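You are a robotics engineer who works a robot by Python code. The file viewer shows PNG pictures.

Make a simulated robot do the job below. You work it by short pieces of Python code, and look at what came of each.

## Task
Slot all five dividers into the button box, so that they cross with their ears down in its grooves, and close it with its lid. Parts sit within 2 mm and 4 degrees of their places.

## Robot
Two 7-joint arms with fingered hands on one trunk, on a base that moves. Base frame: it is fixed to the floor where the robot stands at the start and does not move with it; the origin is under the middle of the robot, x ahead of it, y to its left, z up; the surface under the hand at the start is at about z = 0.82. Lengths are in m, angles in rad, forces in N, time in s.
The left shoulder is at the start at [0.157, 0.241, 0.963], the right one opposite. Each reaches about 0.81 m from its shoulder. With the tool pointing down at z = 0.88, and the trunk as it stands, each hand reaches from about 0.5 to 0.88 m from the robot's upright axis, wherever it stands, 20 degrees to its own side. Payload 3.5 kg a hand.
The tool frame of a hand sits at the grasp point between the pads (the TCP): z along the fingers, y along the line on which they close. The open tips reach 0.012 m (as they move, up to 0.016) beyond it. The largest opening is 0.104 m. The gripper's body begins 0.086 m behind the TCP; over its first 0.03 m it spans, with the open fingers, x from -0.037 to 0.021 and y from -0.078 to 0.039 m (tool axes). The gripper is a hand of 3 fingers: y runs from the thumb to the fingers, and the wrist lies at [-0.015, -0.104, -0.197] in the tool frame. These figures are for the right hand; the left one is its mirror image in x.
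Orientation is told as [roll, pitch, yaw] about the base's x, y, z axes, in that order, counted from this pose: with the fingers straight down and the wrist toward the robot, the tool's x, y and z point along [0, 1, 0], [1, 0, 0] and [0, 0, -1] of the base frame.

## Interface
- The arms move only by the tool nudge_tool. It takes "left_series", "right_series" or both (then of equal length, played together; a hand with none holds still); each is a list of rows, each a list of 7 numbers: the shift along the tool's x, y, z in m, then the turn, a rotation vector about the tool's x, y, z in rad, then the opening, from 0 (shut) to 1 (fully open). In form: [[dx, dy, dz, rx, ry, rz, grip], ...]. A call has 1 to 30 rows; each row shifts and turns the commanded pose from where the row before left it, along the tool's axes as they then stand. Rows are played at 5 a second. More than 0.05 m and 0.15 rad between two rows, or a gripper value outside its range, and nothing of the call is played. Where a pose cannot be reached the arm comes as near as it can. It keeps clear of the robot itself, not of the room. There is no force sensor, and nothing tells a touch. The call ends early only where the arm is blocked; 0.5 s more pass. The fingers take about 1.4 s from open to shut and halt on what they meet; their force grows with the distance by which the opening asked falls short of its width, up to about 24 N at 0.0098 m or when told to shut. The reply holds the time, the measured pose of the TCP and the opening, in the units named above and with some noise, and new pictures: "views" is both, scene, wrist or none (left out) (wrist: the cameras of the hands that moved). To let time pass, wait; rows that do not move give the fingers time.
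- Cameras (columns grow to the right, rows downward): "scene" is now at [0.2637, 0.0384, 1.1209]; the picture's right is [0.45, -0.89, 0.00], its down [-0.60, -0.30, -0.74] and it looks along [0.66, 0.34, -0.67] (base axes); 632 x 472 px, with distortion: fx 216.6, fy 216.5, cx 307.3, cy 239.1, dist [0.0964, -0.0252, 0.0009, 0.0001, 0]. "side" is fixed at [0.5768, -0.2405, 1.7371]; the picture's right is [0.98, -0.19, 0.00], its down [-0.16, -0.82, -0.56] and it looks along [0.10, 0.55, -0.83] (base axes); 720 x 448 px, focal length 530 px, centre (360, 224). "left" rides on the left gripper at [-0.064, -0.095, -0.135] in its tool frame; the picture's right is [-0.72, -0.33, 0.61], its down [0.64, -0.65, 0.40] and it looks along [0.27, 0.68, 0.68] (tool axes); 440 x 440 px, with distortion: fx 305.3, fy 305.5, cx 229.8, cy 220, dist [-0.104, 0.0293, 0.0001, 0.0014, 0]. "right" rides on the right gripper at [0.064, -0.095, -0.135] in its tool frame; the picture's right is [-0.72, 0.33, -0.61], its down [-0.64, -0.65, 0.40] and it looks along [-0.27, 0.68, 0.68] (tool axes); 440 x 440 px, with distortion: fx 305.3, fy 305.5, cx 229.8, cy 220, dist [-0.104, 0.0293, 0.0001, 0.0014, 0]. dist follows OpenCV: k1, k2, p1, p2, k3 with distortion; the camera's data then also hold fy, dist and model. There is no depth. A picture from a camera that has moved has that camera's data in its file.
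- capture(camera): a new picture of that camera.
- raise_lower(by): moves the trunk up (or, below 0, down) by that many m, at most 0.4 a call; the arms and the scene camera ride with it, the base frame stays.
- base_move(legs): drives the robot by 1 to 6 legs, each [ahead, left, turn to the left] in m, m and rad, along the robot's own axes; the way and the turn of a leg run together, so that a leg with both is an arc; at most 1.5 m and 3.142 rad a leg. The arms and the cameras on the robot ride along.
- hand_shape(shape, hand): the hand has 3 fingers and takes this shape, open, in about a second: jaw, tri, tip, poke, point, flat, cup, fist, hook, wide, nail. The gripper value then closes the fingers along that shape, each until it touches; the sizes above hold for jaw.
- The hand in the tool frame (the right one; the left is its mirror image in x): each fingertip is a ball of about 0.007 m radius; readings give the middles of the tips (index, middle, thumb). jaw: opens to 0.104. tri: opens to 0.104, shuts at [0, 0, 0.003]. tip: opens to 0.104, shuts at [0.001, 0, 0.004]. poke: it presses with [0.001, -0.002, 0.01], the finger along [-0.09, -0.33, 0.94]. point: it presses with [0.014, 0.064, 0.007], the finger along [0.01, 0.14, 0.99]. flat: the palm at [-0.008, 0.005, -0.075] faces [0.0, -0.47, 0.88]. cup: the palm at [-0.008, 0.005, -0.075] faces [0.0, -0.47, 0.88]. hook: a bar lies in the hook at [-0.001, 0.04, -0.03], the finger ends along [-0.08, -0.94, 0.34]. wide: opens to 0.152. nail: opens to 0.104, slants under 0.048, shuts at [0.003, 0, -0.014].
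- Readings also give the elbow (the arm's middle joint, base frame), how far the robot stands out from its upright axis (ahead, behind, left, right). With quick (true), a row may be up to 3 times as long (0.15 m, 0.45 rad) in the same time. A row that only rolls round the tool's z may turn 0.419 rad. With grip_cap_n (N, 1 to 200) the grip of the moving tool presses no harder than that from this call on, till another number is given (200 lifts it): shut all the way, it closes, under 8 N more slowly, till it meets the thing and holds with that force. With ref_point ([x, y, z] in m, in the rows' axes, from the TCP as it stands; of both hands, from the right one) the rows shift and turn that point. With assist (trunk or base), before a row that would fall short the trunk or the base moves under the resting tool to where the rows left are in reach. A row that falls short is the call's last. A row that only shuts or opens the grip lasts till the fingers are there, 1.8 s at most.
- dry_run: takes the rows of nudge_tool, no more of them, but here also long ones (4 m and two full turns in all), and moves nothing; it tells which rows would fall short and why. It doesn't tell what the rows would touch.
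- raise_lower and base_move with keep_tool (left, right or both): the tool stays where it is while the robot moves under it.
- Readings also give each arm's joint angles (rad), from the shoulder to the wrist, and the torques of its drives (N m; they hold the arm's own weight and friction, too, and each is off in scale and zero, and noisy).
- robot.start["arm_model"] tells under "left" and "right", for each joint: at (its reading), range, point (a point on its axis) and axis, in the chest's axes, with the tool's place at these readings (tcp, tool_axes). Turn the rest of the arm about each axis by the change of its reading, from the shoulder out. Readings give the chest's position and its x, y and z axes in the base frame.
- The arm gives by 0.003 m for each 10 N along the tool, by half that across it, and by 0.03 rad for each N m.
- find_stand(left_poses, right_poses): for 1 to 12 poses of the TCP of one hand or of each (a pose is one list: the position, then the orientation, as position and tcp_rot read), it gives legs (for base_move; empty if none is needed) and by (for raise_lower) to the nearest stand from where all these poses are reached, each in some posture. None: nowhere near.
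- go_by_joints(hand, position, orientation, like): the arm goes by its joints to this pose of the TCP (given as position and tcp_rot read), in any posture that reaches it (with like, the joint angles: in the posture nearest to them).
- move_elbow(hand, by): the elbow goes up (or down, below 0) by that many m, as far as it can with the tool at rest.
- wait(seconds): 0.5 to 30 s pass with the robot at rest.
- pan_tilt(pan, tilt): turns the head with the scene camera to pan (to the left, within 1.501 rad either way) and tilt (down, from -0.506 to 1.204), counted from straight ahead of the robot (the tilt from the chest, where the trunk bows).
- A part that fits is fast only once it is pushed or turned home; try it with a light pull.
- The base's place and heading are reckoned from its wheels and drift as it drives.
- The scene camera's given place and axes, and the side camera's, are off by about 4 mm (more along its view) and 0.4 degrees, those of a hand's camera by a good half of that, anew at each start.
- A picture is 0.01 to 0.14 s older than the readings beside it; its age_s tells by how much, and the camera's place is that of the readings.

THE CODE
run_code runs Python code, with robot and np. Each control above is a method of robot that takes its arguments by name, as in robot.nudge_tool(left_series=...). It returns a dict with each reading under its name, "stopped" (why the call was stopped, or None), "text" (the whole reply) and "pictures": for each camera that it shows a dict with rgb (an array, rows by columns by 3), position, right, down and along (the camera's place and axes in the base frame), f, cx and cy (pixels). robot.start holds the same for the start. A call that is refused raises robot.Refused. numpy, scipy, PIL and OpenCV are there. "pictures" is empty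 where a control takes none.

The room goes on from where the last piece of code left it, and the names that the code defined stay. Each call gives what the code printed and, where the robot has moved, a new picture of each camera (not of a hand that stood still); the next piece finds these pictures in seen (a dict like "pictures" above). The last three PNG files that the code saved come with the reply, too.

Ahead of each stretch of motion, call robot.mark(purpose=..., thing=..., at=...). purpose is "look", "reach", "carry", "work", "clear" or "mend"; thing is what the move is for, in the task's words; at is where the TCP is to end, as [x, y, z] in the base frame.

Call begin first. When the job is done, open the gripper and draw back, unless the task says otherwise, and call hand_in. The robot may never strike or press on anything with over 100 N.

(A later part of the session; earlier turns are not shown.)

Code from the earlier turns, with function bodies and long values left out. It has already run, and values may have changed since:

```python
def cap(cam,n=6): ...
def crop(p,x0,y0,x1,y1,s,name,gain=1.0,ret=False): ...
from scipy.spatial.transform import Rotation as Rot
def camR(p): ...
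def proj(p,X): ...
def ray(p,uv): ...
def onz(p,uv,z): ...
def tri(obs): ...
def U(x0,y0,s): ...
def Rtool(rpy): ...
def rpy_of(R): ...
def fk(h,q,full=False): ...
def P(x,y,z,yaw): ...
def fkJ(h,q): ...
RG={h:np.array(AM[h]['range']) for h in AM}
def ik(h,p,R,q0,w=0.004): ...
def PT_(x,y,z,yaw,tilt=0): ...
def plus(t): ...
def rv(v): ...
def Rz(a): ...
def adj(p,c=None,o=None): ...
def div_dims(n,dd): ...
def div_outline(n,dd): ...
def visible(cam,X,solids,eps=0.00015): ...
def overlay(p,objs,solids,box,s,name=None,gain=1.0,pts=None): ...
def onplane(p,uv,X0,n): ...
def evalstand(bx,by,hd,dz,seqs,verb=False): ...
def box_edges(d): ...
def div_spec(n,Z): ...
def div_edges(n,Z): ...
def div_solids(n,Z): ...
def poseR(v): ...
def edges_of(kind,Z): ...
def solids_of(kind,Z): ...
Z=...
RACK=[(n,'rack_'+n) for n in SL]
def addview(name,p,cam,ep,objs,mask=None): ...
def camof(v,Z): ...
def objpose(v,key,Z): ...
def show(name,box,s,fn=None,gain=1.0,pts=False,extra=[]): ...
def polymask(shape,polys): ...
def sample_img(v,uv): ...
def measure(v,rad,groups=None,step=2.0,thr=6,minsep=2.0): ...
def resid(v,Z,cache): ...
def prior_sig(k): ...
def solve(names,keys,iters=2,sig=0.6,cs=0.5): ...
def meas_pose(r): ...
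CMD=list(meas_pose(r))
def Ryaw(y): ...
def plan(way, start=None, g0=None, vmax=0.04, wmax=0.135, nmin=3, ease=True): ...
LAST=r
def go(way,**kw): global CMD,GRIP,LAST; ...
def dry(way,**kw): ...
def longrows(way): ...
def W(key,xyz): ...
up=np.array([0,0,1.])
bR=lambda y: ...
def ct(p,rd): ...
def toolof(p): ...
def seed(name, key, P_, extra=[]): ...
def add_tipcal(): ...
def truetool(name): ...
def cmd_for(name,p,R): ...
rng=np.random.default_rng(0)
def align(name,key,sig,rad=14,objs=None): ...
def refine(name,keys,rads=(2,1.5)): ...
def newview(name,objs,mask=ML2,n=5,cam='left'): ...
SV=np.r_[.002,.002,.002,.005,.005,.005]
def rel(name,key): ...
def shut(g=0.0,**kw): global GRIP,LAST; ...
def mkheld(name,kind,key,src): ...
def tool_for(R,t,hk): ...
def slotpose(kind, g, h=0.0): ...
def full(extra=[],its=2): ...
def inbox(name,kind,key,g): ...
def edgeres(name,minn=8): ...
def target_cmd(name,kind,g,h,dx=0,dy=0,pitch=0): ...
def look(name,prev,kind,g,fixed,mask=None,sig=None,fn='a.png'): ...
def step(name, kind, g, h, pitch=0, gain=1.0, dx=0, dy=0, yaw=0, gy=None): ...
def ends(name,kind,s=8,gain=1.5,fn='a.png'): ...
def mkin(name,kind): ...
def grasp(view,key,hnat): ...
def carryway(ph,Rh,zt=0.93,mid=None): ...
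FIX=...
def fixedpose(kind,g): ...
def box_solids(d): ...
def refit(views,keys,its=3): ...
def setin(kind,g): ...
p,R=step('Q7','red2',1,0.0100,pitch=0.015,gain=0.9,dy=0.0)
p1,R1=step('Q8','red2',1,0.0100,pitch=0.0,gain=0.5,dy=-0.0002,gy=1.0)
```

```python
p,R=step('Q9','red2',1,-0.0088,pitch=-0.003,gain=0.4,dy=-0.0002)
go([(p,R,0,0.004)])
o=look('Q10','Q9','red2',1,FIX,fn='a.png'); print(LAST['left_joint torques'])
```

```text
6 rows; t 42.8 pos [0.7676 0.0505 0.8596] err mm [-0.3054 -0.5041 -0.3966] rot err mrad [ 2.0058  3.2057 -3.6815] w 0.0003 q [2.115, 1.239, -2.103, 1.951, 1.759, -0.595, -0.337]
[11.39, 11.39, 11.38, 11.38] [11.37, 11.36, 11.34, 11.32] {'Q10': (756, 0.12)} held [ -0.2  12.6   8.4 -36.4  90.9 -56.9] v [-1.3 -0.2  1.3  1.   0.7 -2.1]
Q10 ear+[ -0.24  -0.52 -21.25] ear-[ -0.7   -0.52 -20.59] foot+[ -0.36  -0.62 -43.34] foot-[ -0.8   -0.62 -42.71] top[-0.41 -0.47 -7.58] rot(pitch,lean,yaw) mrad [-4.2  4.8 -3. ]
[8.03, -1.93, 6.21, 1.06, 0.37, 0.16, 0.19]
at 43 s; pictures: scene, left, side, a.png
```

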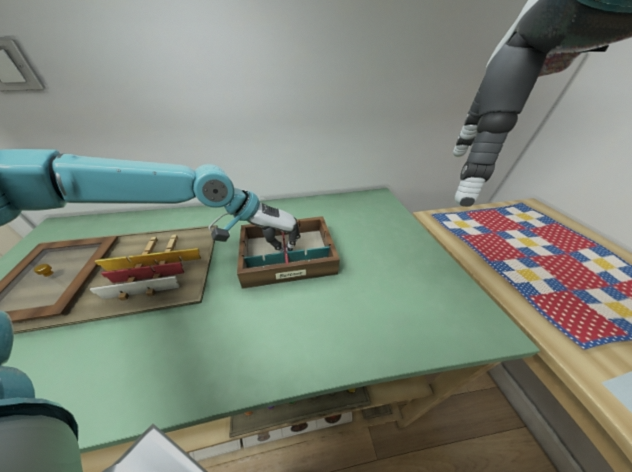

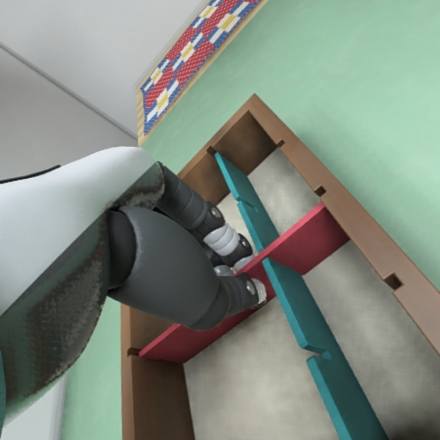

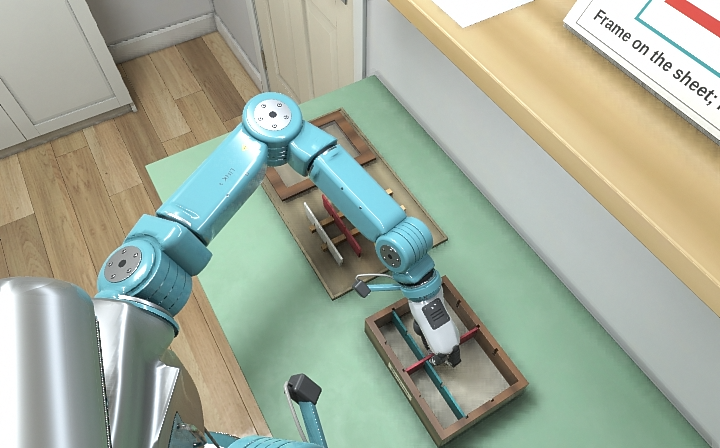

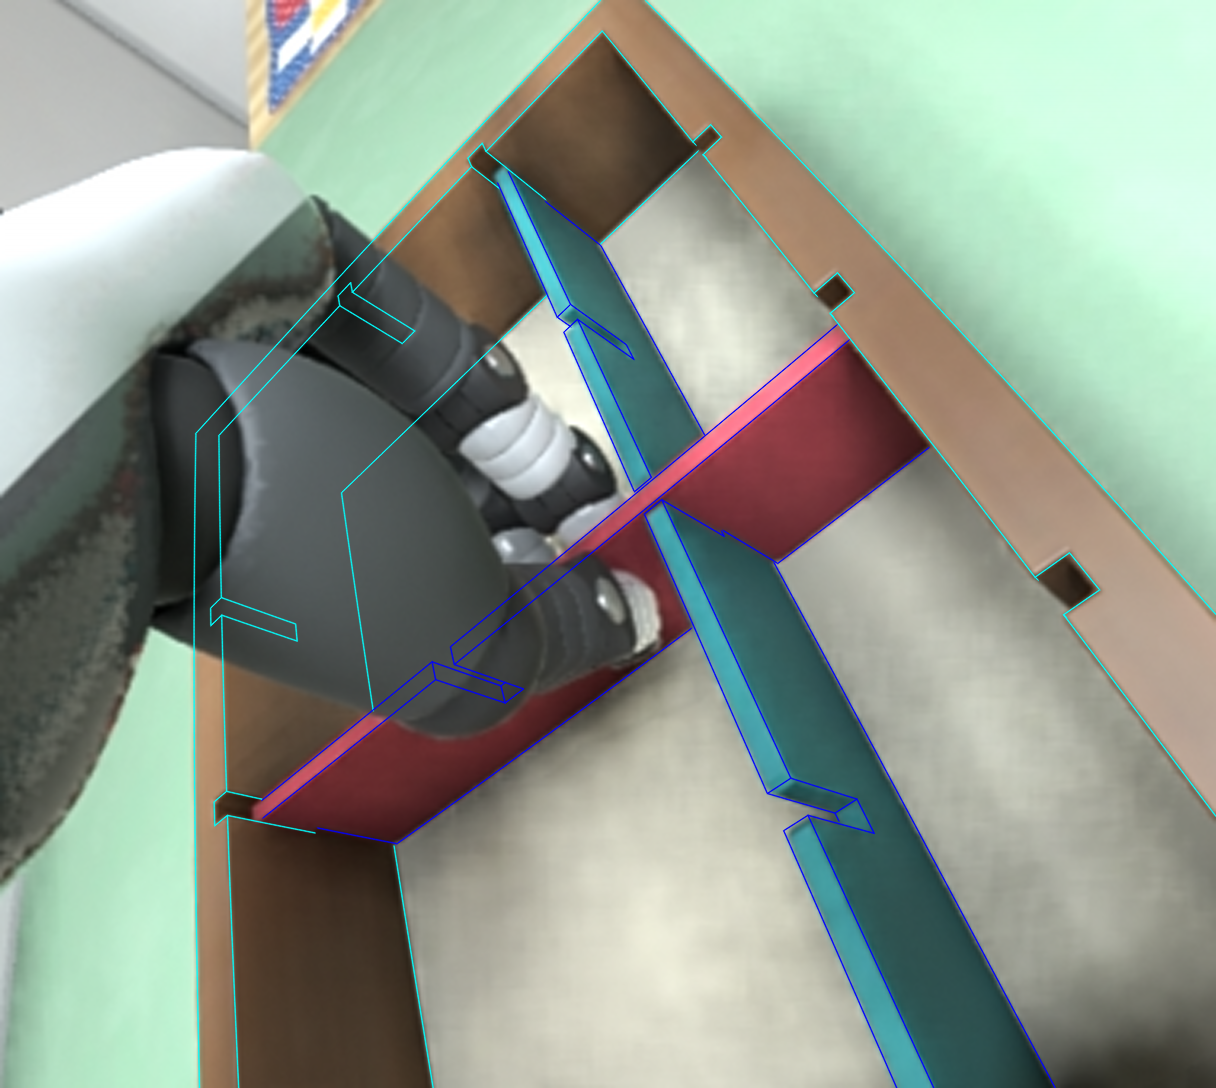

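```python
Z['held_nat']=np.array([0.0,0.0115,0.0085,-0.028,0.075,-0.025])
def rowsfrom(way,start=None):
    p,R=start or CMD; rows=[]
    for w in way:
        rows.append([float(x) for x in np.r_[R.T@(w[0]-p),Rot.from_matrix(R.T@w[1]).as_rotvec(),w[2]]]); p,R=w[0],w[1]
    return rows
def dtest(way,label=''):
    d=robot.dry_run(left_series=rowsfrom(way)); print(label,d['text'].split('\n')[0]); return d
p0,Rc=CMD
for tilt in [0,-0.2,0.2,-0.35,0.35]:
    Z['held_t']=Z['held_nat']+np.r_[0,0,0,0,0,tilt]
    pgr,Rgr=tool_for(*poseR(Z['rack_red1']),'held_t'); pb,Rb_=tool_for(*slotpose('red1',2,-0.008),'held_t')
    e0=rpy_of(Rc); e1=rpy_of(Rgr); e1[2]=e0[2]+(e1[2]-e0[2]+np.pi)%(2*np.pi)-np.pi
    way=[(p0+0.05*up,Rc,.2),((p0+pgr)/2+0.05*up,Rtool((e0+e1)/2),.2),(pgr+0.03*up,Rgr,.2),(pgr,Rgr,.2),(pgr+0.05*up,Rgr,0),((pb+pgr)/2+0.07*up,Rtool((e0+e1)/2),0),(pb+0.06*up,Rb_,0),(pb,Rb_,0)]
    dtest(way,f'tilt {tilt} {e1.round(2)}')
# 0 -> +90
for tilt in [0,0.25,-0.25]:
    Z['held_t']=np.array([0.0,-0.006,0.0085,np.pi-0.028,-0.075,tilt])
    pgr,Rgr=tool_for(*poseR(Z['rack_red1']),'held_t'); pb,Rb_=tool_for(*slotpose('red1',2,-0.008),'held_t')
    way=[(p0+0.05*up,Rc,.2),(pgr+0.03*up,Rgr,.2),(pgr,Rgr,.2),(pgr+0.05*up,Rgr,0),(pb+0.06*up,Rb_,0),(pb,Rb_,0)]
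    dtest(way,f'+90 tilt {tilt} {rpy_of(Rb_).round(2)}')
cpn=np.array(LAST['chest position']); cRn=np.array(LAST['chest axes']).T
pgr,Rgr=tool_for(*poseR(Z['rack_red1']),'held_nat')
def manifold(p,R,N=60):
    out=[]
    for i in range(N):
        q0=rng.uniform(RG['left'][:,0],RG['left'][:,1]); q0[4:]=[2.0,-1.5,rng.uniform(-3,2)]
        q,e,m=ik('left',cRn.T@(p-cpn),cRn.T@R,q0,w=1e-5)
        if e<0.001: out.append(np.r_[q,m,cRn@fkJ('left',q)[3][3]+cpn])
    out=np.array(out); return out[np.argsort(out[:,0])] if len(out) else out
print(manifold(pgr+0.03*up,Rgr).round(2))
```

```text
tilt 0 [ 0.02 -0.08 -2.77] left hand would fall short: row 5 (row 5: joint 3, 6 at its end (1 is at the shoulder); short by 0.023 m and 0.0 rad; another posture of the arm reaches the last pose; with assist the robot looks for a place from which the rows are in reach)
tilt -0.2 [ 0.22 -0.08 -2.79] left hand would fall short: row 3, 5, 6 (row 3: joint 6 at its end (1 is at the shoulder); short by 0.008 m and 0.035 rad; another posture of the arm reaches the last pose; with assist the robot looks for a place from which the rows are in reach)
tilt 0.2 [-0.18 -0.07 -2.76] left hand would fall short: row 5 (row 5: joint 3, 6 at its end (1 is at the shoulder); short by 0.021 m and 0.0 rad; another posture of the arm reaches the last pose; with assist the robot looks for a place from which the rows are in reach)
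tilt -0.35 [ 0.37 -0.08 -2.8 ] every row is in reach
tilt 0.35 [-0.33 -0.06 -2.75] left hand would fall short: row 5 (row 5: joint 3, 6 at its end (1 is at the shoulder); short by 0.022 m and 0.0 rad; another posture of the arm reaches the last pose; with assist the robot looks for a place from which the rows are in reach)
+90 tilt 0 [-0.   -0.07  1.94] every row is in reach
+90 tilt 0.25 [ 0.25 -0.08  1.92] every row is in reach
+90 tilt -0.25 [-0.25 -0.07  1.96] left hand would fall short: row 5, 6 (row 5: joint 4 at its end (1 is at the shoulder); short by 0.221 m and 1.274 rad; another posture of the arm reaches the last pose; with assist the robot looks for a place from which the rows are in reach)
[[-0.38  1.68  0.43  1.4   2.09 -2.01 -2.55  0.    0.49  0.42  1.12]
 [-0.37  1.68  0.42  1.4   2.09 -2.   -2.55  0.    0.49  0.42  1.12]
 [-0.37  1.68  0.41  1.4   2.1  -2.   -2.55  0.    0.49  0.42  1.12]
 [-0.37  1.68  0.4   1.4   2.1  -2.   -2.55  0.    0.49  0.42  1.12]
 [-0.36  1.68  0.4   1.4   2.1  -2.   -2.55  0.    0.49  0.42  1.12]
 [-0.36  1.68  0.39  1.4   2.1  -2.   -2.55  0.01  0.49  0.42  1.12]
 [-0.36  1.68  0.39  1.4   2.1  -2.   -2.55  0.01  0.49  0.42  1.12]
 [-0.35  1.68  0.39  1.4   2.1  -2.   -2.55  0.01  0.49  0.42  1.12]
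 [-0.35  1.68  0.39  1.4   2.1  -2.   -2.55  0.01  0.49  0.42  1.12]
 [-0.34  1.69  0.37  1.4   2.11 -1.99 -2.56  0.01  0.49  0.42  1.12]
 [-0.33  1.69  0.36  1.4   2.11 -1.99 -2.56  0.01  0.49  0.42  1.12]
 [-0.33  1.69  0.36  1.4   2.11 -1.99 -2.56  0.01  0.49  0.42  1.12]
 [-0.33  1.69  0.35  1.4   2.11 -1.99 -2.56  0.02  0.49  0.42  1.12]
 [-0.32  1.69  0.34  1.4   2.11 -1.99 -2.56  0.02  0.49  0.42  1.12]
 [-0.32  1.69  0.34  1.4   2.11 -1.99 -2.56  0.02  0.49  0.42  1.12]
 [-0.32  1.69  0.34  1.4   2.11 -1.99 -2.56  0.02  0.49  0.42  1.12]
 [-0.32  1.69  0.34  1.4   2.11 -1.99 -2.56  0.02  0.49  0.42  1.12]
 [-0.31  1.69  0.33  1.4   2.11 -1.99 -2.56  0.02  0.49  0.42  1.12]
 [-0.31  1.69  0.33  1.4   2.11 -1.99 -2.56  0.02  0.49  0.42  1.12]
 [-0.31  1.69  0.33  1.4   2.11 -1.99 -2.56  0.02  0.49  0.42  1.12]
 [-0.31  1.7   0.33  1.4   2.11 -1.99 -2.56  0.02  0.49  0.42  1.12]
 [-0.3   1.7   0.31  1.4   2.12 -1.98 -2.57  0.03  0.49  0.42  1.12]
 [-0.29  1.7   0.3   1.4   2.12 -1.98 -2.57  0.03  0.49  0.42  1.12]
 [-0.27  1.71  0.27  1.4   2.13 -1.97 -2.57  0.04  0.49  0.42  1.13]
 [-0.27  1.71  0.26  1.4   2.13 -1.97 -2.57  0.04  0.49  0.42  1.13]
 [-0.26  1.72  0.26  1.4   2.13 -1.97 -2.58  0.04  0.49  0.42  1.13]
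 [-0.26  1.72  0.25  1.4   2.14 -1.97 -2.58  0.04  0.49  0.42  1.13]
 [-0.26  1.72  0.24  1.4   2.14 -1.96 -2.58  0.05  0.5   0.42  1.13]
 [-0.23  1.74  0.19  1.4   2.16 -1.94 -2.59  0.06  0.5   0.41  1.13]
 [-0.21  1.77  0.14  1.4   2.18 -1.92 -2.61  0.09  0.5   0.41  1.14]
 [-0.21  1.97 -0.13  1.4   2.39 -1.75 -2.76  0.24  0.51  0.39  1.19]
 [-0.2   1.78  0.11  1.4   2.2  -1.91 -2.62  0.1   0.5   0.41  1.14]
 [ 1.73  0.19  1.57  1.4  -2.1  -2.    2.09  0.    0.66  0.14  1.07]
 [ 1.75  0.19  1.6   1.4  -2.12 -1.98  2.1   0.03  0.66  0.14  1.08]
 [ 1.97  0.22  1.83  1.4   0.8   1.79 -0.89  0.21  0.66  0.15  1.14]]
at 43 s; pictures: scene, side
```

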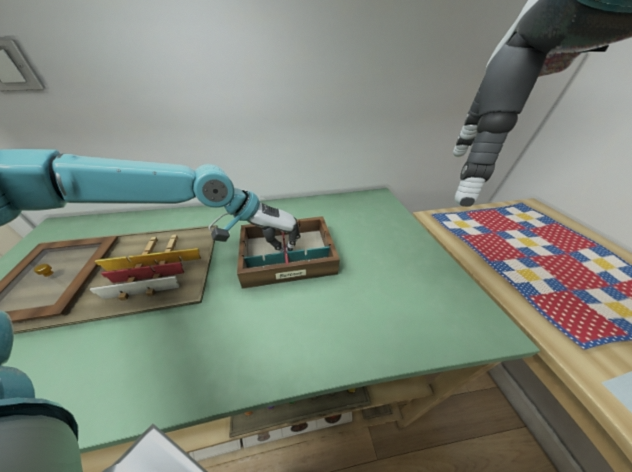

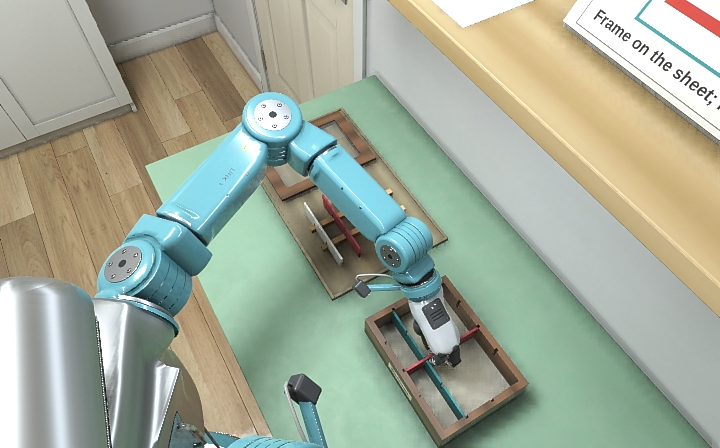

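```python
for kind,g in [('red1',2),('white',0)]:
  for tilt in [0,0.12,0.25]:
    Z['held_t']=np.array([0.0,-0.0035,0.0085,np.pi-0.028,-0.075,tilt])
    pgr,Rgr=tool_for(*poseR(Z['rack_'+kind]),'held_t'); pb,Rb_=tool_for(*slotpose(kind,g,-0.008),'held_t')
    way=[(p0+0.05*up,Rc,.2),(pgr+0.03*up,Rgr,.2),(pgr,Rgr,.2),(pgr+0.05*up,Rgr,0),(pb+0.075*up,Rb_,0)]
    for ax in np.eye(3):
        for s in(1,-1): way.append((pb+0.05*up,rv(ax*s*0.06)@Rb_,0))
    way+=[(pb+0.05*up,Rb_,0),(pb,Rb_,0)]
    dtest(way,f'{kind} +90 tilt {tilt}')
    q=np.array(LAST['left_joint angles'])
    for pp,RR in [(pgr,Rgr),((pgr+pb)/2+0.07*up,Rtool((rpy_of(Rgr)+rpy_of(Rb_))/2)),(pb+0.05*up,Rb_),(pb,Rb_)]:
        q,e,m=ik('left',cRn.T@(pp-cpn),cRn.T@RR,q,w=0.001)
        if pp[1]<0.15: print('   ',q.round(2),round(e,4),round(m,2))
```

```text
red1 +90 tilt 0 every row is in reach
    [ 2.33  0.49 -2.41  1.54  1.99 -1.79  2.97] 0.0 0.03
    [ 2.24  0.47 -2.45  1.53  1.96 -1.69  3.  ] 0.0001 0.0
red1 +90 tilt 0.12 every row is in reach
    [ 2.29  0.5  -2.38  1.45  2.03 -1.85  2.85] 0.0 0.15
    [ 2.16  0.51 -2.35  1.43  1.96 -1.79  2.89] 0.0 0.11
red1 +90 tilt 0.25 every row is in reach
    [ 2.25  0.49 -2.37  1.33  2.08 -1.91  2.71] 0.0 0.09
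    [ 2.12  0.5  -2.33  1.32  2.02 -1.86  2.74] 0.0 0.15
white +90 tilt 0 left hand would fall short: row 2, 3, 4, 5, 6, 7, 8 (row 2: joint 4 at its end (1 is at the shoulder); short by 0.118 m and 0.559 rad; another posture of the arm reaches the last pose; with assist the robot looks for a place from which the rows are in reach)
    [ 2.17  0.16 -2.36  1.06  2.09 -1.88  2.86] 0.0 0.12
    [ 2.06  0.17 -2.33  1.05  2.02 -1.83  2.9 ] 0.0 0.11
white +90 tilt 0.12 left hand would fall short: row 2, 3, 4, 5 (row 2: joint 4 at its end (1 is at the shoulder); short by 0.14 m and 0.663 rad; another posture of the arm reaches the last pose; with assist the robot looks for a place from which the rows are in reach)
    [ 2.12  0.15 -2.35  0.93  2.12 -1.95  2.72] 0.0 0.05
    [ 2.01  0.16 -2.31  0.92  2.05 -1.9   2.75] 0.0 0.11
white +90 tilt 0.25 left hand would fall short: row 2, 3, 4, 5, 6 (row 2: joint 4 at its end (1 is at the shoulder); short by 0.152 m and 0.716 rad; another posture of the arm reaches the last pose; with assist the robot looks for a place from which the rows are in reach)
    [ 2.09  0.09 -2.47  0.76  2.25 -2.01  2.53] 0.0 0.0
    [ 1.95  0.12 -2.31  0.73  2.09 -1.99  2.58] 0.0 0.02
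at 43 s; pictures: scene, side
```

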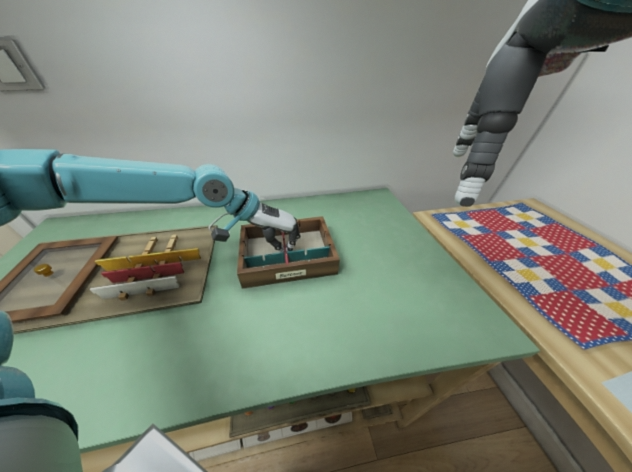

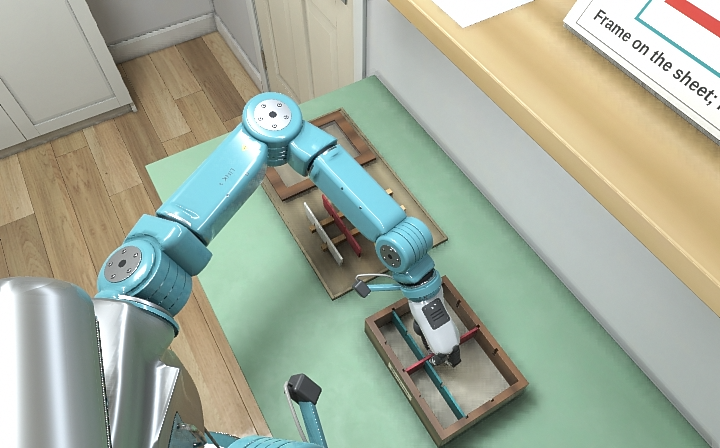

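```python
for kind,g in [('red1',2),('white',0)]:
  for ln,yw in [(0.0,-0.028),(-0.04,-0.028),(0,-0.05)]:
    Z['held_t']=np.array([0.0,0.0115,0.008,yw,ln,0])
    pgr,Rgr=tool_for(*poseR(Z['rack_'+kind]),'held_t'); pb,Rb_=tool_for(*slotpose(kind,g,-0.008),'held_nat')
    way=[(p0+0.045*up,Rc,.2),((p0+pgr)/2+0.05*up,Rz(0.8)@Rgr,.2),(pgr+0.03*up,Rgr,.2),(pgr,Rgr,.2),(pgr+0.02*up,Rgr,0),(pgr+0.03*up,Rgr,0),(pgr+0.042*up,Rgr,0),(pgr+0.05*up,Rz(0.2)@Rgr,0),((pb+pgr)/2+0.07*up,Rz(0.8)@Rgr,0),(pb+0.06*up,Rb_,0),(pb,Rb_,0)]
    dtest(way,f'{kind} lean {ln} yaw {yw}')
    for hh in (0,0.03,0.042):
        q,e,m=ik('left',cRn.T@(pgr+hh*up-cpn),cRn.T@Rgr,[2.6,1.4,-2.4,1.4,2.2,-1.9,-2.5],w=0.0005); print('   ',hh,q.round(2),round(e,4),round(m,2))
```

```text
red1 lean 0.0 yaw -0.028 left hand would fall short: row 6, 7, 8 (row 6: joint 3, 6 at its end (1 is at the shoulder); short by 0.003 m and 0.0 rad; another posture of the arm reaches the last pose; with assist the robot looks for a place from which the rows are in reach)
    0 [ 1.78  1.55 -1.69  1.47  1.96 -1.96 -2.5 ] 0.0 0.05
    0.03 [ 2.7   1.53 -2.57  1.47  2.   -2.01 -2.47] 0.0047 0.0
    0.042 [ 2.7   1.5  -2.57  1.46  2.02 -2.01 -2.47] 0.0119 0.0
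red1 lean -0.04 yaw -0.028 every row is in reach
    0 [ 0.52  1.58 -0.44  1.52  1.95 -1.92 -2.49] 0.0 0.09
    0.03 [ 2.74  1.56 -2.57  1.51  1.96 -2.01 -2.45] 0.0058 0.0
    0.042 [ 2.74  1.53 -2.57  1.49  1.98 -2.01 -2.45] 0.0125 0.0
red1 lean 0 yaw -0.05 left hand would fall short: row 7, 8 (row 7: joint 3, 6 at its end (1 is at the shoulder); short by 0.012 m and 0.0 rad; another posture of the arm reaches the last pose; with assist the robot looks for a place from which the rows are in reach)
    0 [ 1.73  1.55 -1.65  1.47  1.97 -1.95 -2.48] 0.0 0.06
    0.03 [ 2.71  1.54 -2.57  1.47  2.   -2.01 -2.45] 0.0045 0.0
    0.042 [ 2.7   1.5  -2.57  1.45  2.03 -2.01 -2.45] 0.0116 0.0
white lean 0.0 yaw -0.028 every row is in reach
    0 [ 1.29  1.68 -1.26  1.7   2.01 -1.86 -2.42] 0.0 0.15
    0.03 [ 0.73  1.77 -0.72  1.71  2.12 -1.84 -2.45] 0.0 0.17
    0.042 [ 0.46  1.88 -0.54  1.71  2.22 -1.76 -2.52] 0.0 0.25
white lean -0.04 yaw -0.028 every row is in reach
    0 [ 1.34  1.71 -1.3   1.74  1.99 -1.83 -2.41] 0.0 0.17
    0.03 [ 1.    1.75 -0.93  1.75  2.07 -1.85 -2.41] 0.0 0.15
    0.042 [ 0.79  1.8  -0.74  1.75  2.12 -1.83 -2.43] 0.0 0.18
white lean 0 yaw -0.05 every row is in reach
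    0 [ 1.14  1.7  -1.13  1.7   2.04 -1.83 -2.42] 0.0 0.17
    0.03 [ 0.93  1.74 -0.87  1.71  2.1  -1.87 -2.41] 0.0 0.13
    0.042 [ 0.51  1.86 -0.57  1.71  2.21 -1.77 -2.49] 0.0 0.23
at 43 s; pictures: scene, side
```

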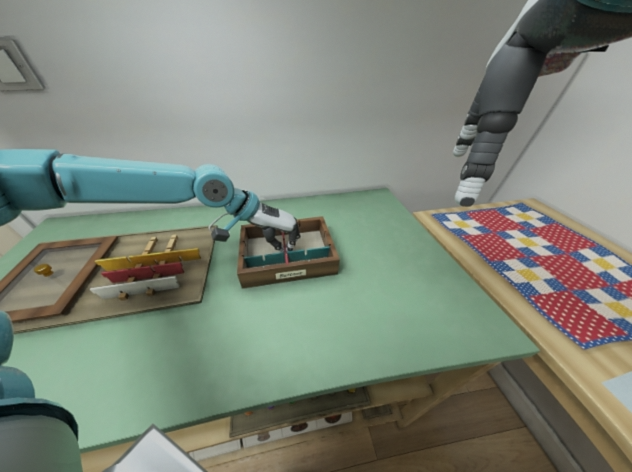

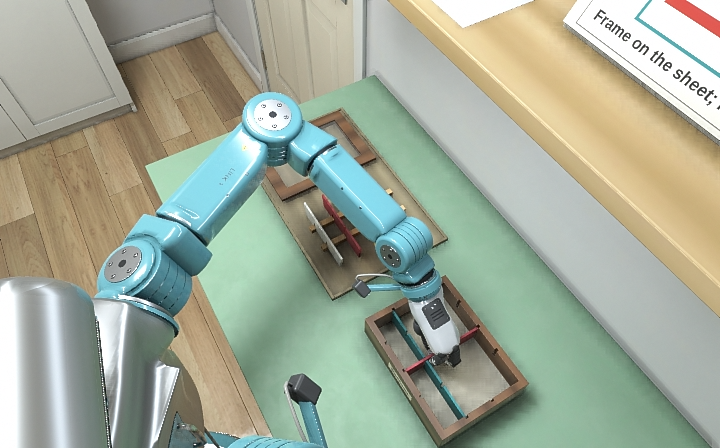

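```python
robot.mark(purpose='work',thing='far red short divider (press home)',at=list(map(float,CMD[0]-0.0012*up)))
go([(CMD[0]-0.0012*up,CMD[1],0)],nmin=1,ease=False)
mkin('Q10','red2'); setin('red2',1)
Z['held_g']=np.array([0.0,0.0115,0.008,-0.035,-0.035,0]); Z['held_g2']=np.array([0.0,0.0115,0.008,-0.035,-0.08,0])
pgr,Rgr=tool_for(*poseR(Z['rack_red1']),'held_g2')
p0,Rc=CMD
def eul_between(Ra,Rb,f,turn=None):
    e0=rpy_of(Ra); e1=rpy_of(Rb); e1[2]=e0[2]+(turn if turn is not None else (e1[2]-e0[2]+np.pi)%(2*np.pi)-np.pi); return Rtool((1-f)*e0+f*e1)
def xy(a,b,f,z): return np.r_[((1-f)*a+f*b)[:2],z]
way=[(p0+0.03*up,Rc,0.2,0.02),(xy(p0,pgr,0.06,0.906),eul_between(Rc,Rgr,0.08),0.2),(xy(p0,pgr,0.55,0.905),eul_between(Rc,Rgr,0.55),0.2),(xy(p0,pgr,0.92,0.892),eul_between(Rc,Rgr,0.92),0.2),(pgr+0.028*up,Rgr,0.2,0.025)]
d=dry(way,g0=0.2)
if 'every row' in d['text']:
    robot.mark(purpose='clear',thing='far red short divider',at=list(map(float,p0+0.045*up)))
    shut(0.2)
    robot.mark(purpose='reach',thing='near red short divider',at=list(map(float,pgr)))
    go(way)
    RK=[o for o in RACK if o[0] not in('teal','red2')]
    newview('R1',RK); print(align('R1','v_R1',SV*1.5,rad=18),refine('R1',['v_R1'])[0],Z['v_R1']*1000,rel('R1','rack_red1'))
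    show('R1',(100,130,440,440),3.2,'a.png')
```

```text
1 rows; t 43.2 pos [0.7677 0.0505 0.8594] err mm [-0.2054 -0.5041  0.6034] rot err mrad [ 1.2757  5.0623 -1.8603] w 0.0003 q [2.114, 1.239, -2.103, 1.95, 1.759, -0.593, -0.337]
16 every row is in reach
left fingertips at the last pose, as now bent (base frame): [[0.647, 0.369, 0.876], [0.653, 0.353, 0.876], [0.661, 0.367, 0.878]]
t 44.6 w 0.0206 [[-0.0075, 0.0173, 0.0046], [0.0115, 0.0177, 0.0035], [0.0008, -0.018, 0.0028]] None
16 rows; t 48.3 pos [0.6539 0.3656 0.8788] err mm [-0.6736 -0.1148 -2.3755] rot err mrad [-0.5616  0.4857 -0.6355] w 0.0207 q [2.023, 1.609, -1.819, 1.573, 1.925, -1.99, -2.424]
[9.96, 9.93, 9.93, 9.93] {'R1': (485, 0.09)} [-0.5811  1.1608  0.6001  3.4184 -1.9326 -0.602 ] (array([  0.7322, -10.2982,  17.2639]), array([ 4.1096, 77.0843, 33.1733]))
at 48 s; pictures: scene, left, side, a.png
```

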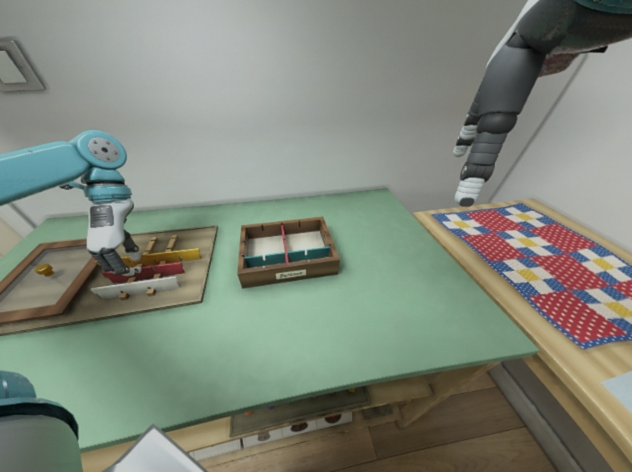

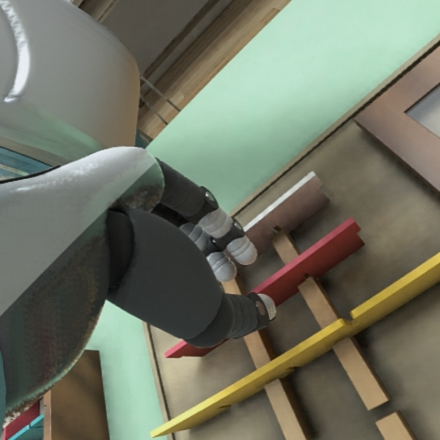

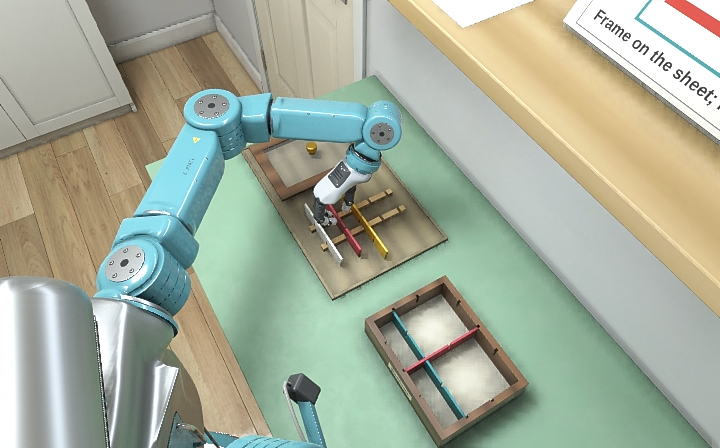

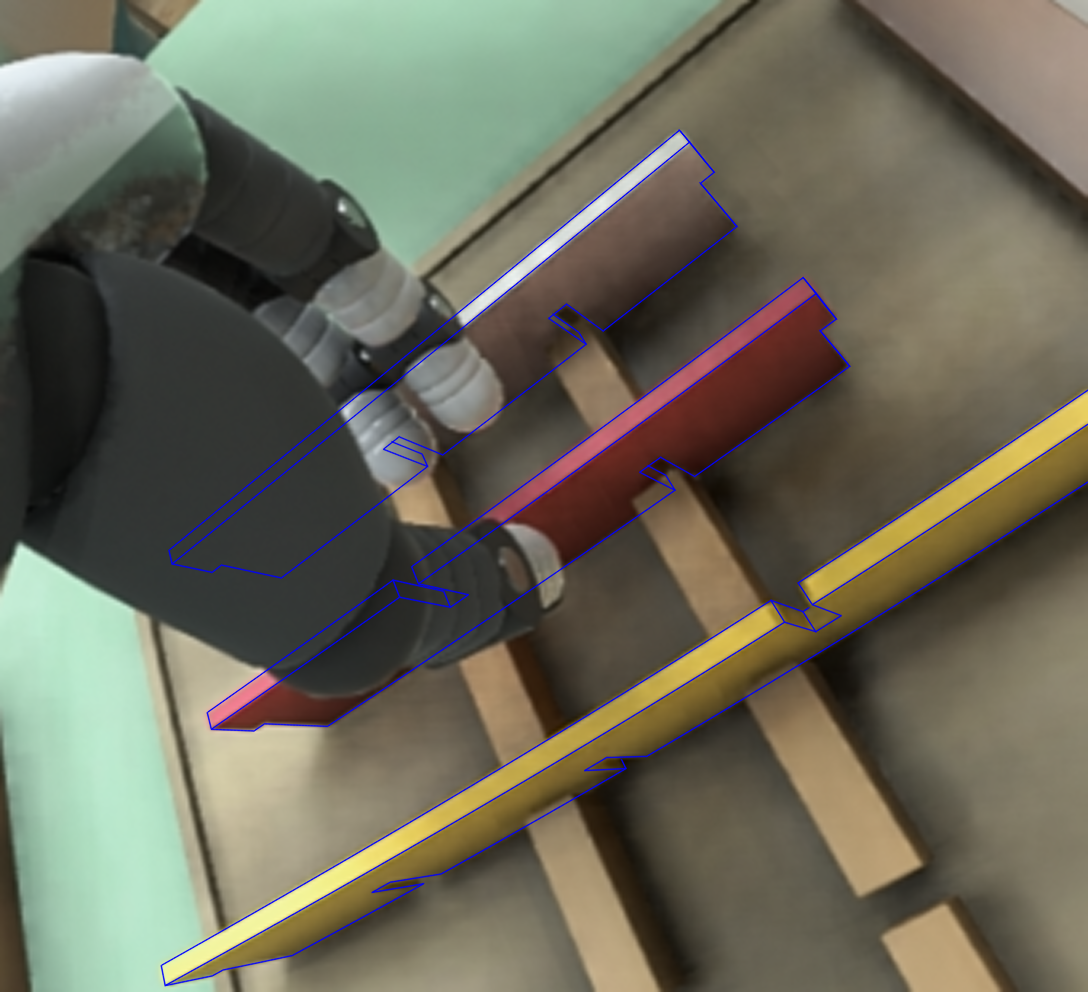

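```python
Z['held_g']=np.array([-0.0009,0.0115,0.008,-0.03,-0.03,0])
pgr,Rgr=tool_for(*poseR(Z['rack_red1']),'held_g'); pg,Rg=cmd_for('R1',pgr,Rgr)
ph,Rh=tool_for(*slotpose('red1',2,0.0445),'held_nat')
Rl=Rg@rv([-0.07,0,0]) 
if (Rl@np.array([0,-0.104,-0.197]))[2]<(Rg@np.array([0,-0.104,-0.197]))[2]: Rl=Rg@rv([0.07,0,0])
def cway(pg,Rg,Rl):
    return [(pg+0.014*up,Rg,0,0.01),(pg+0.042*up,Rl,0,0.025),(xy(pg,ph,0.1,0.908),eul_between(Rl,Rh,0.2),0),(xy(pg,ph,0.5,0.928),eul_between(Rl,Rh,0.6),0),(xy(pg,ph,0.9,0.926),eul_between(Rl,Rh,0.95),0),(ph,Rh,0,0.025)]
rows1,e1,_=plan([(pg+0.012*up,Rg,0.19,0.015),(pg,Rg,0.15,0.01)]); rows2,_,_=plan(cway(pg,Rg,Rl),start=e1,g0=0)
d=robot.dry_run(left_series=rows1+rows2); print(len(rows1),len(rows2),d['text'])
if 'every row' in d['text']:
    go([(pg+0.012*up,Rg,0.19,0.015),(pg,Rg,0.15,0.01)]); shut()
    robot.mark(purpose='carry',thing='near red short divider',at=list(map(float,tool_for(*slotpose('red1',2,-0.008),'held_nat')[0])))
    go(cway(pg,Rg,Rl))
    FIX=[('box','box'),('teal','in_teal'),('red2','in_red2')]
    o=look('R2','nat','red1',2,FIX,sig=np.r_[.002,.002,.002,.03,.06,.03])
```

```text
5 20 every row is in reach
left fingertips at the last pose, as now bent (base frame): [[0.753, 0.084, 0.907], [0.768, 0.09, 0.908], [0.745, 0.12, 0.906]]
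5 rows; t 49.6 pos [0.6529 0.3667 0.8539] err mm [-0.9943 -0.0175 -1.9784] rot err mrad [-0.8037  0.2926  1.5384] w 0.0156 q [1.958, 1.573, -1.862, 1.508, 1.944, -1.939, -2.482]
t 51.0 w 0.0014 [[-0.0064, 0.0053, 0.0042], [0.0094, 0.0057, 0.0037], [0.0001, -0.0082, 0.0027]] None
20 rows; t 55.6 pos [0.7512 0.1029 0.9083] err mm [-1.1809 -0.151  -2.9973] rot err mrad [1.0404 4.6384 4.534 ] w 0.0002 q [1.698, 1.438, -1.433, 1.983, 1.84, -0.932, -0.442]
[10.74, 10.74, 10.74, 10.74] [11.48, 11.44, 11.35, 11.33] {'R2': (792, 0.13)} held [ -1.5  11.4   8.4  51.1 121.4 -41. ] v [-0.6 -0.1  0.8  0.8  1.1 -0.8]
R2 ear+[-8.17  0.03 25.55] ear-[ 4.58  0.61 29.63] foot+[-8.83 -0.62  3.57] foot-[ 3.34 -0.07  7.46] top[-1.23  0.72 40.91] rot(pitch,lean,yaw) mrad [-26.3  45.2  81. ]
at 56 s; pictures: scene, left, side, a.png
```

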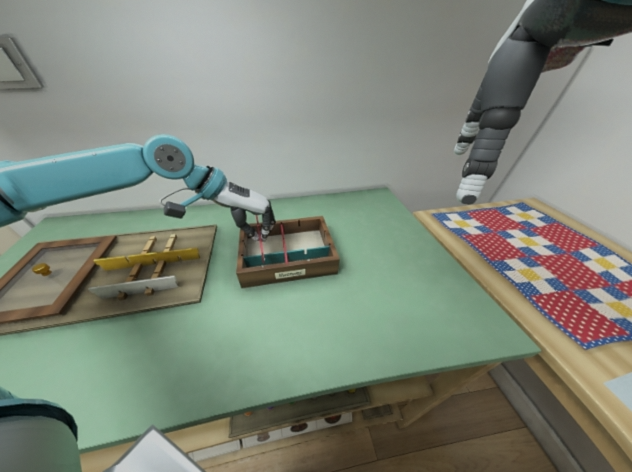

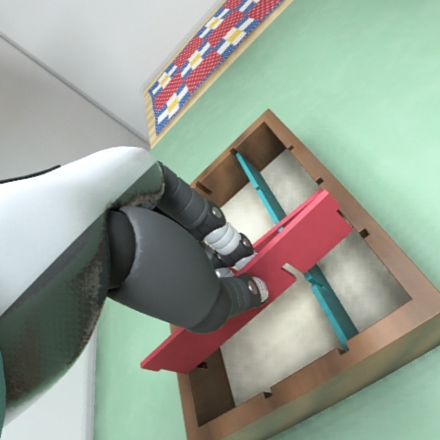

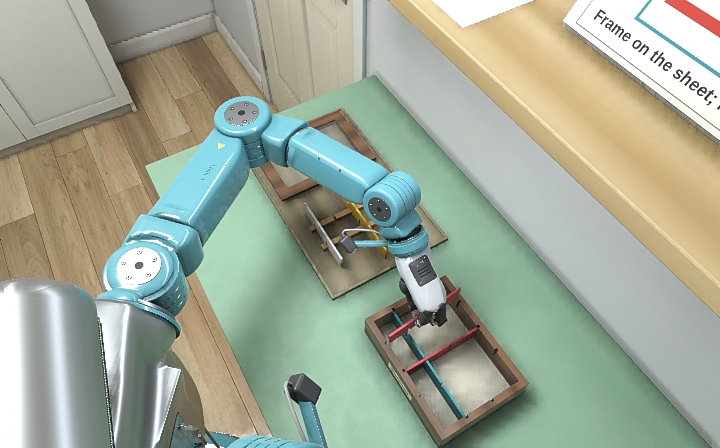

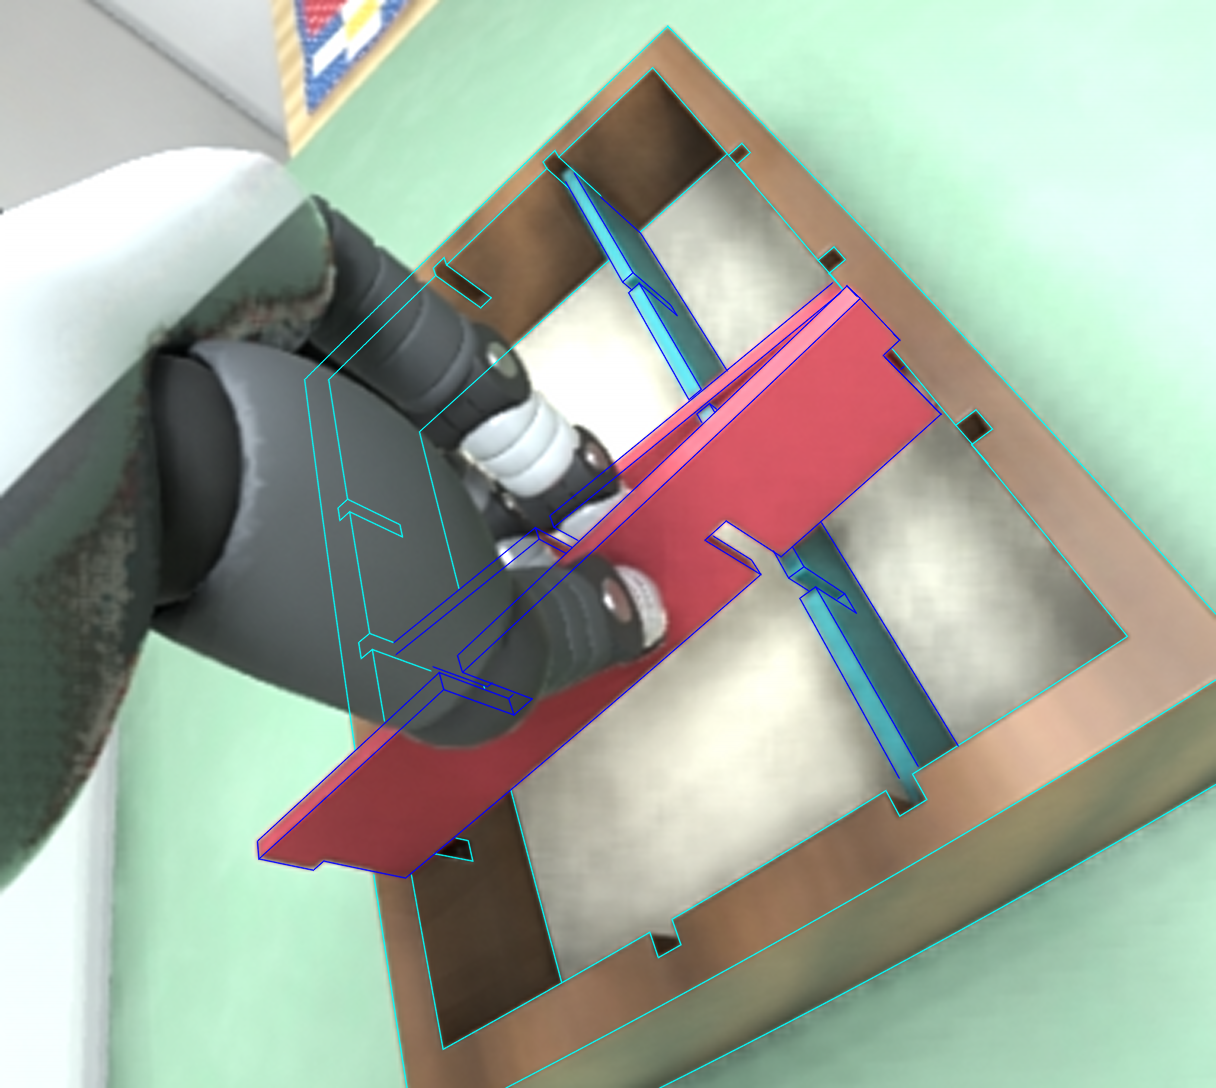

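```python
refit(['R2'],['in_teal','in_red2']); fixedpose('teal',0); fixedpose('red2',1); inbox('R2','red1','held_R2',2)
print(LAST['chest position'],LAST['trunk travel left (down, up)'])
p,R=step('R2','red1',2,0.0372,dy=-0.0002)
go([(p,R,0)],nmin=3)
o=look('R3','R2','red1',2,FIX)
```

```text
teal in box: offs mm [-0.26  0.05 -8.2 ] rot [-0.   1.5 -1.3]
red2 in box: offs mm [-0.08 -0.   -8.2 ] rot [-0.   1.8  0.7]
R2 ear+[-8.15 -0.03 25.54] ear-[ 4.58  0.55 29.47] foot+[-8.81 -0.65  3.55] foot-[ 3.34 -0.11  7.3 ] top[-1.21  0.65 40.82] rot(pitch,lean,yaw) mrad [-25.3  45.1  80.9]
[0.2689, -0.0778, 1.0959] [-0.194, 0.56]
3 rows; t 56.6 pos [0.7502 0.1006 0.9057] err mm [-1.667  -1.5461 -1.7655] rot err mrad [2.1764 0.5426 3.0759] w 0.0002 q [1.67, 1.45, -1.429, 1.97, 1.911, -0.892, -0.597]
[12.04, 12.03, 12.03, 12.03] [11.41, 11.41, 11.4, 11.39] {'R3': (735, 0.12)} held [ -1.5  11.6   8.6  40.4 121.9 -45.7] v [-0.9  1.   0.2 -1.4  0.3 -3.5]
R3 ear+[ 0.91  0.5  25.31] ear-[-0.06  0.5  25.37] foot+[0.85 0.49 3.2 ] foot-[-0.07  0.49  3.26] top[ 0.45  0.51 38.67] rot(pitch,lean,yaw) mrad [-0.4  1.5 -6.2]
at 57 s; pictures: scene, left, side, a.png
```

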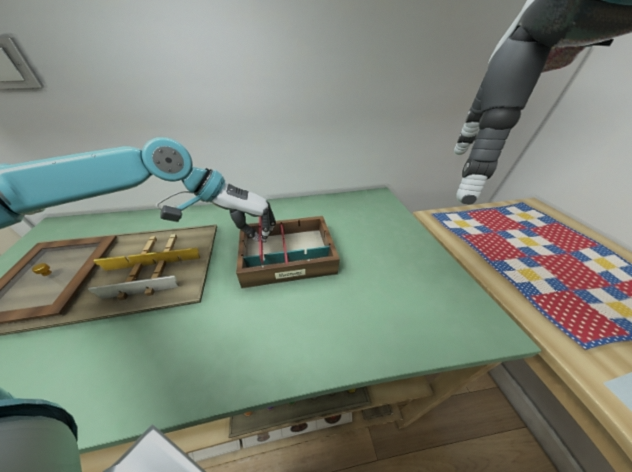

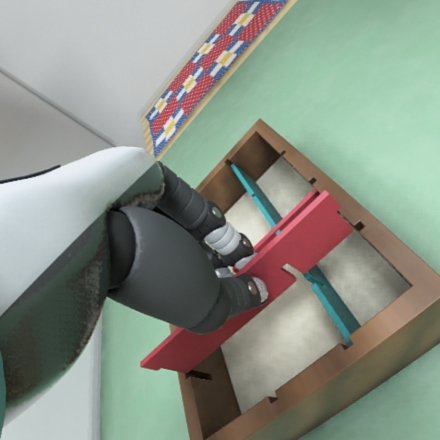

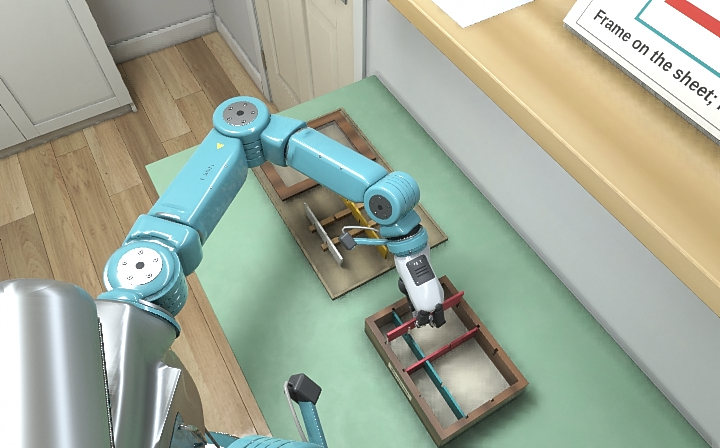

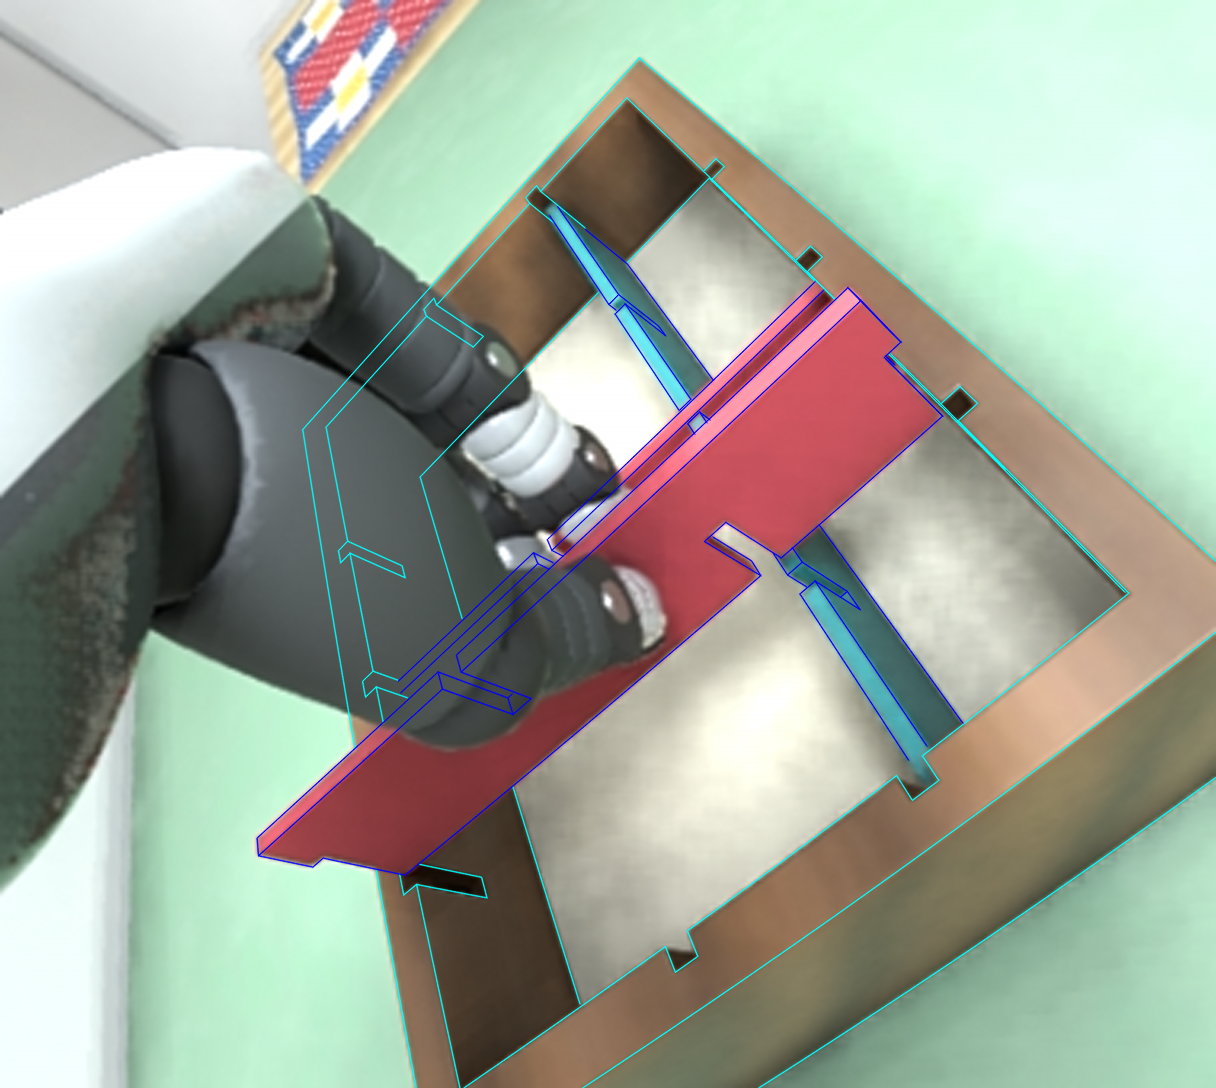

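```python
p1,R1=step('R3','red1',2,0.0365,gain=0.8,dy=-0.0002); p=p1-0.0218*up
go([(p1,R1,0,0.002),(p,R1,0,0.006)])
o=look('R4','R3','red1',2,FIX)
```

```text
7 rows; t 58.3 pos [0.7503 0.1001 0.8823] err mm [-0.9115 -2.1209 -1.1885] rot err mrad [ 3.8165  2.5619 -1.0093] w 0.0002 q [1.62, 1.445, -1.454, 1.969, 1.894, -0.831, -0.623]
[11.61, 11.6, 11.59, 11.58] [11.52, 11.51, 11.5, 11.49] {'R4': (743, 0.12)} held [ -1.4  11.5   8.8  33.6 121.2 -42.5] v [-1.2  0.5  1.1 -0.9  0.3  0.3]
R4 ear+[ 2.44 -0.24  1.95] ear-[ 0.17 -0.22  1.22] foot+[  2.33  -0.13 -20.17] foot-[  0.16  -0.12 -20.87] top[ 1.34 -0.29 14.92] rot(pitch,lean,yaw) mrad [  4.7   2.9 -14.6]
at 58 s; pictures: scene, left, side, a.png
```

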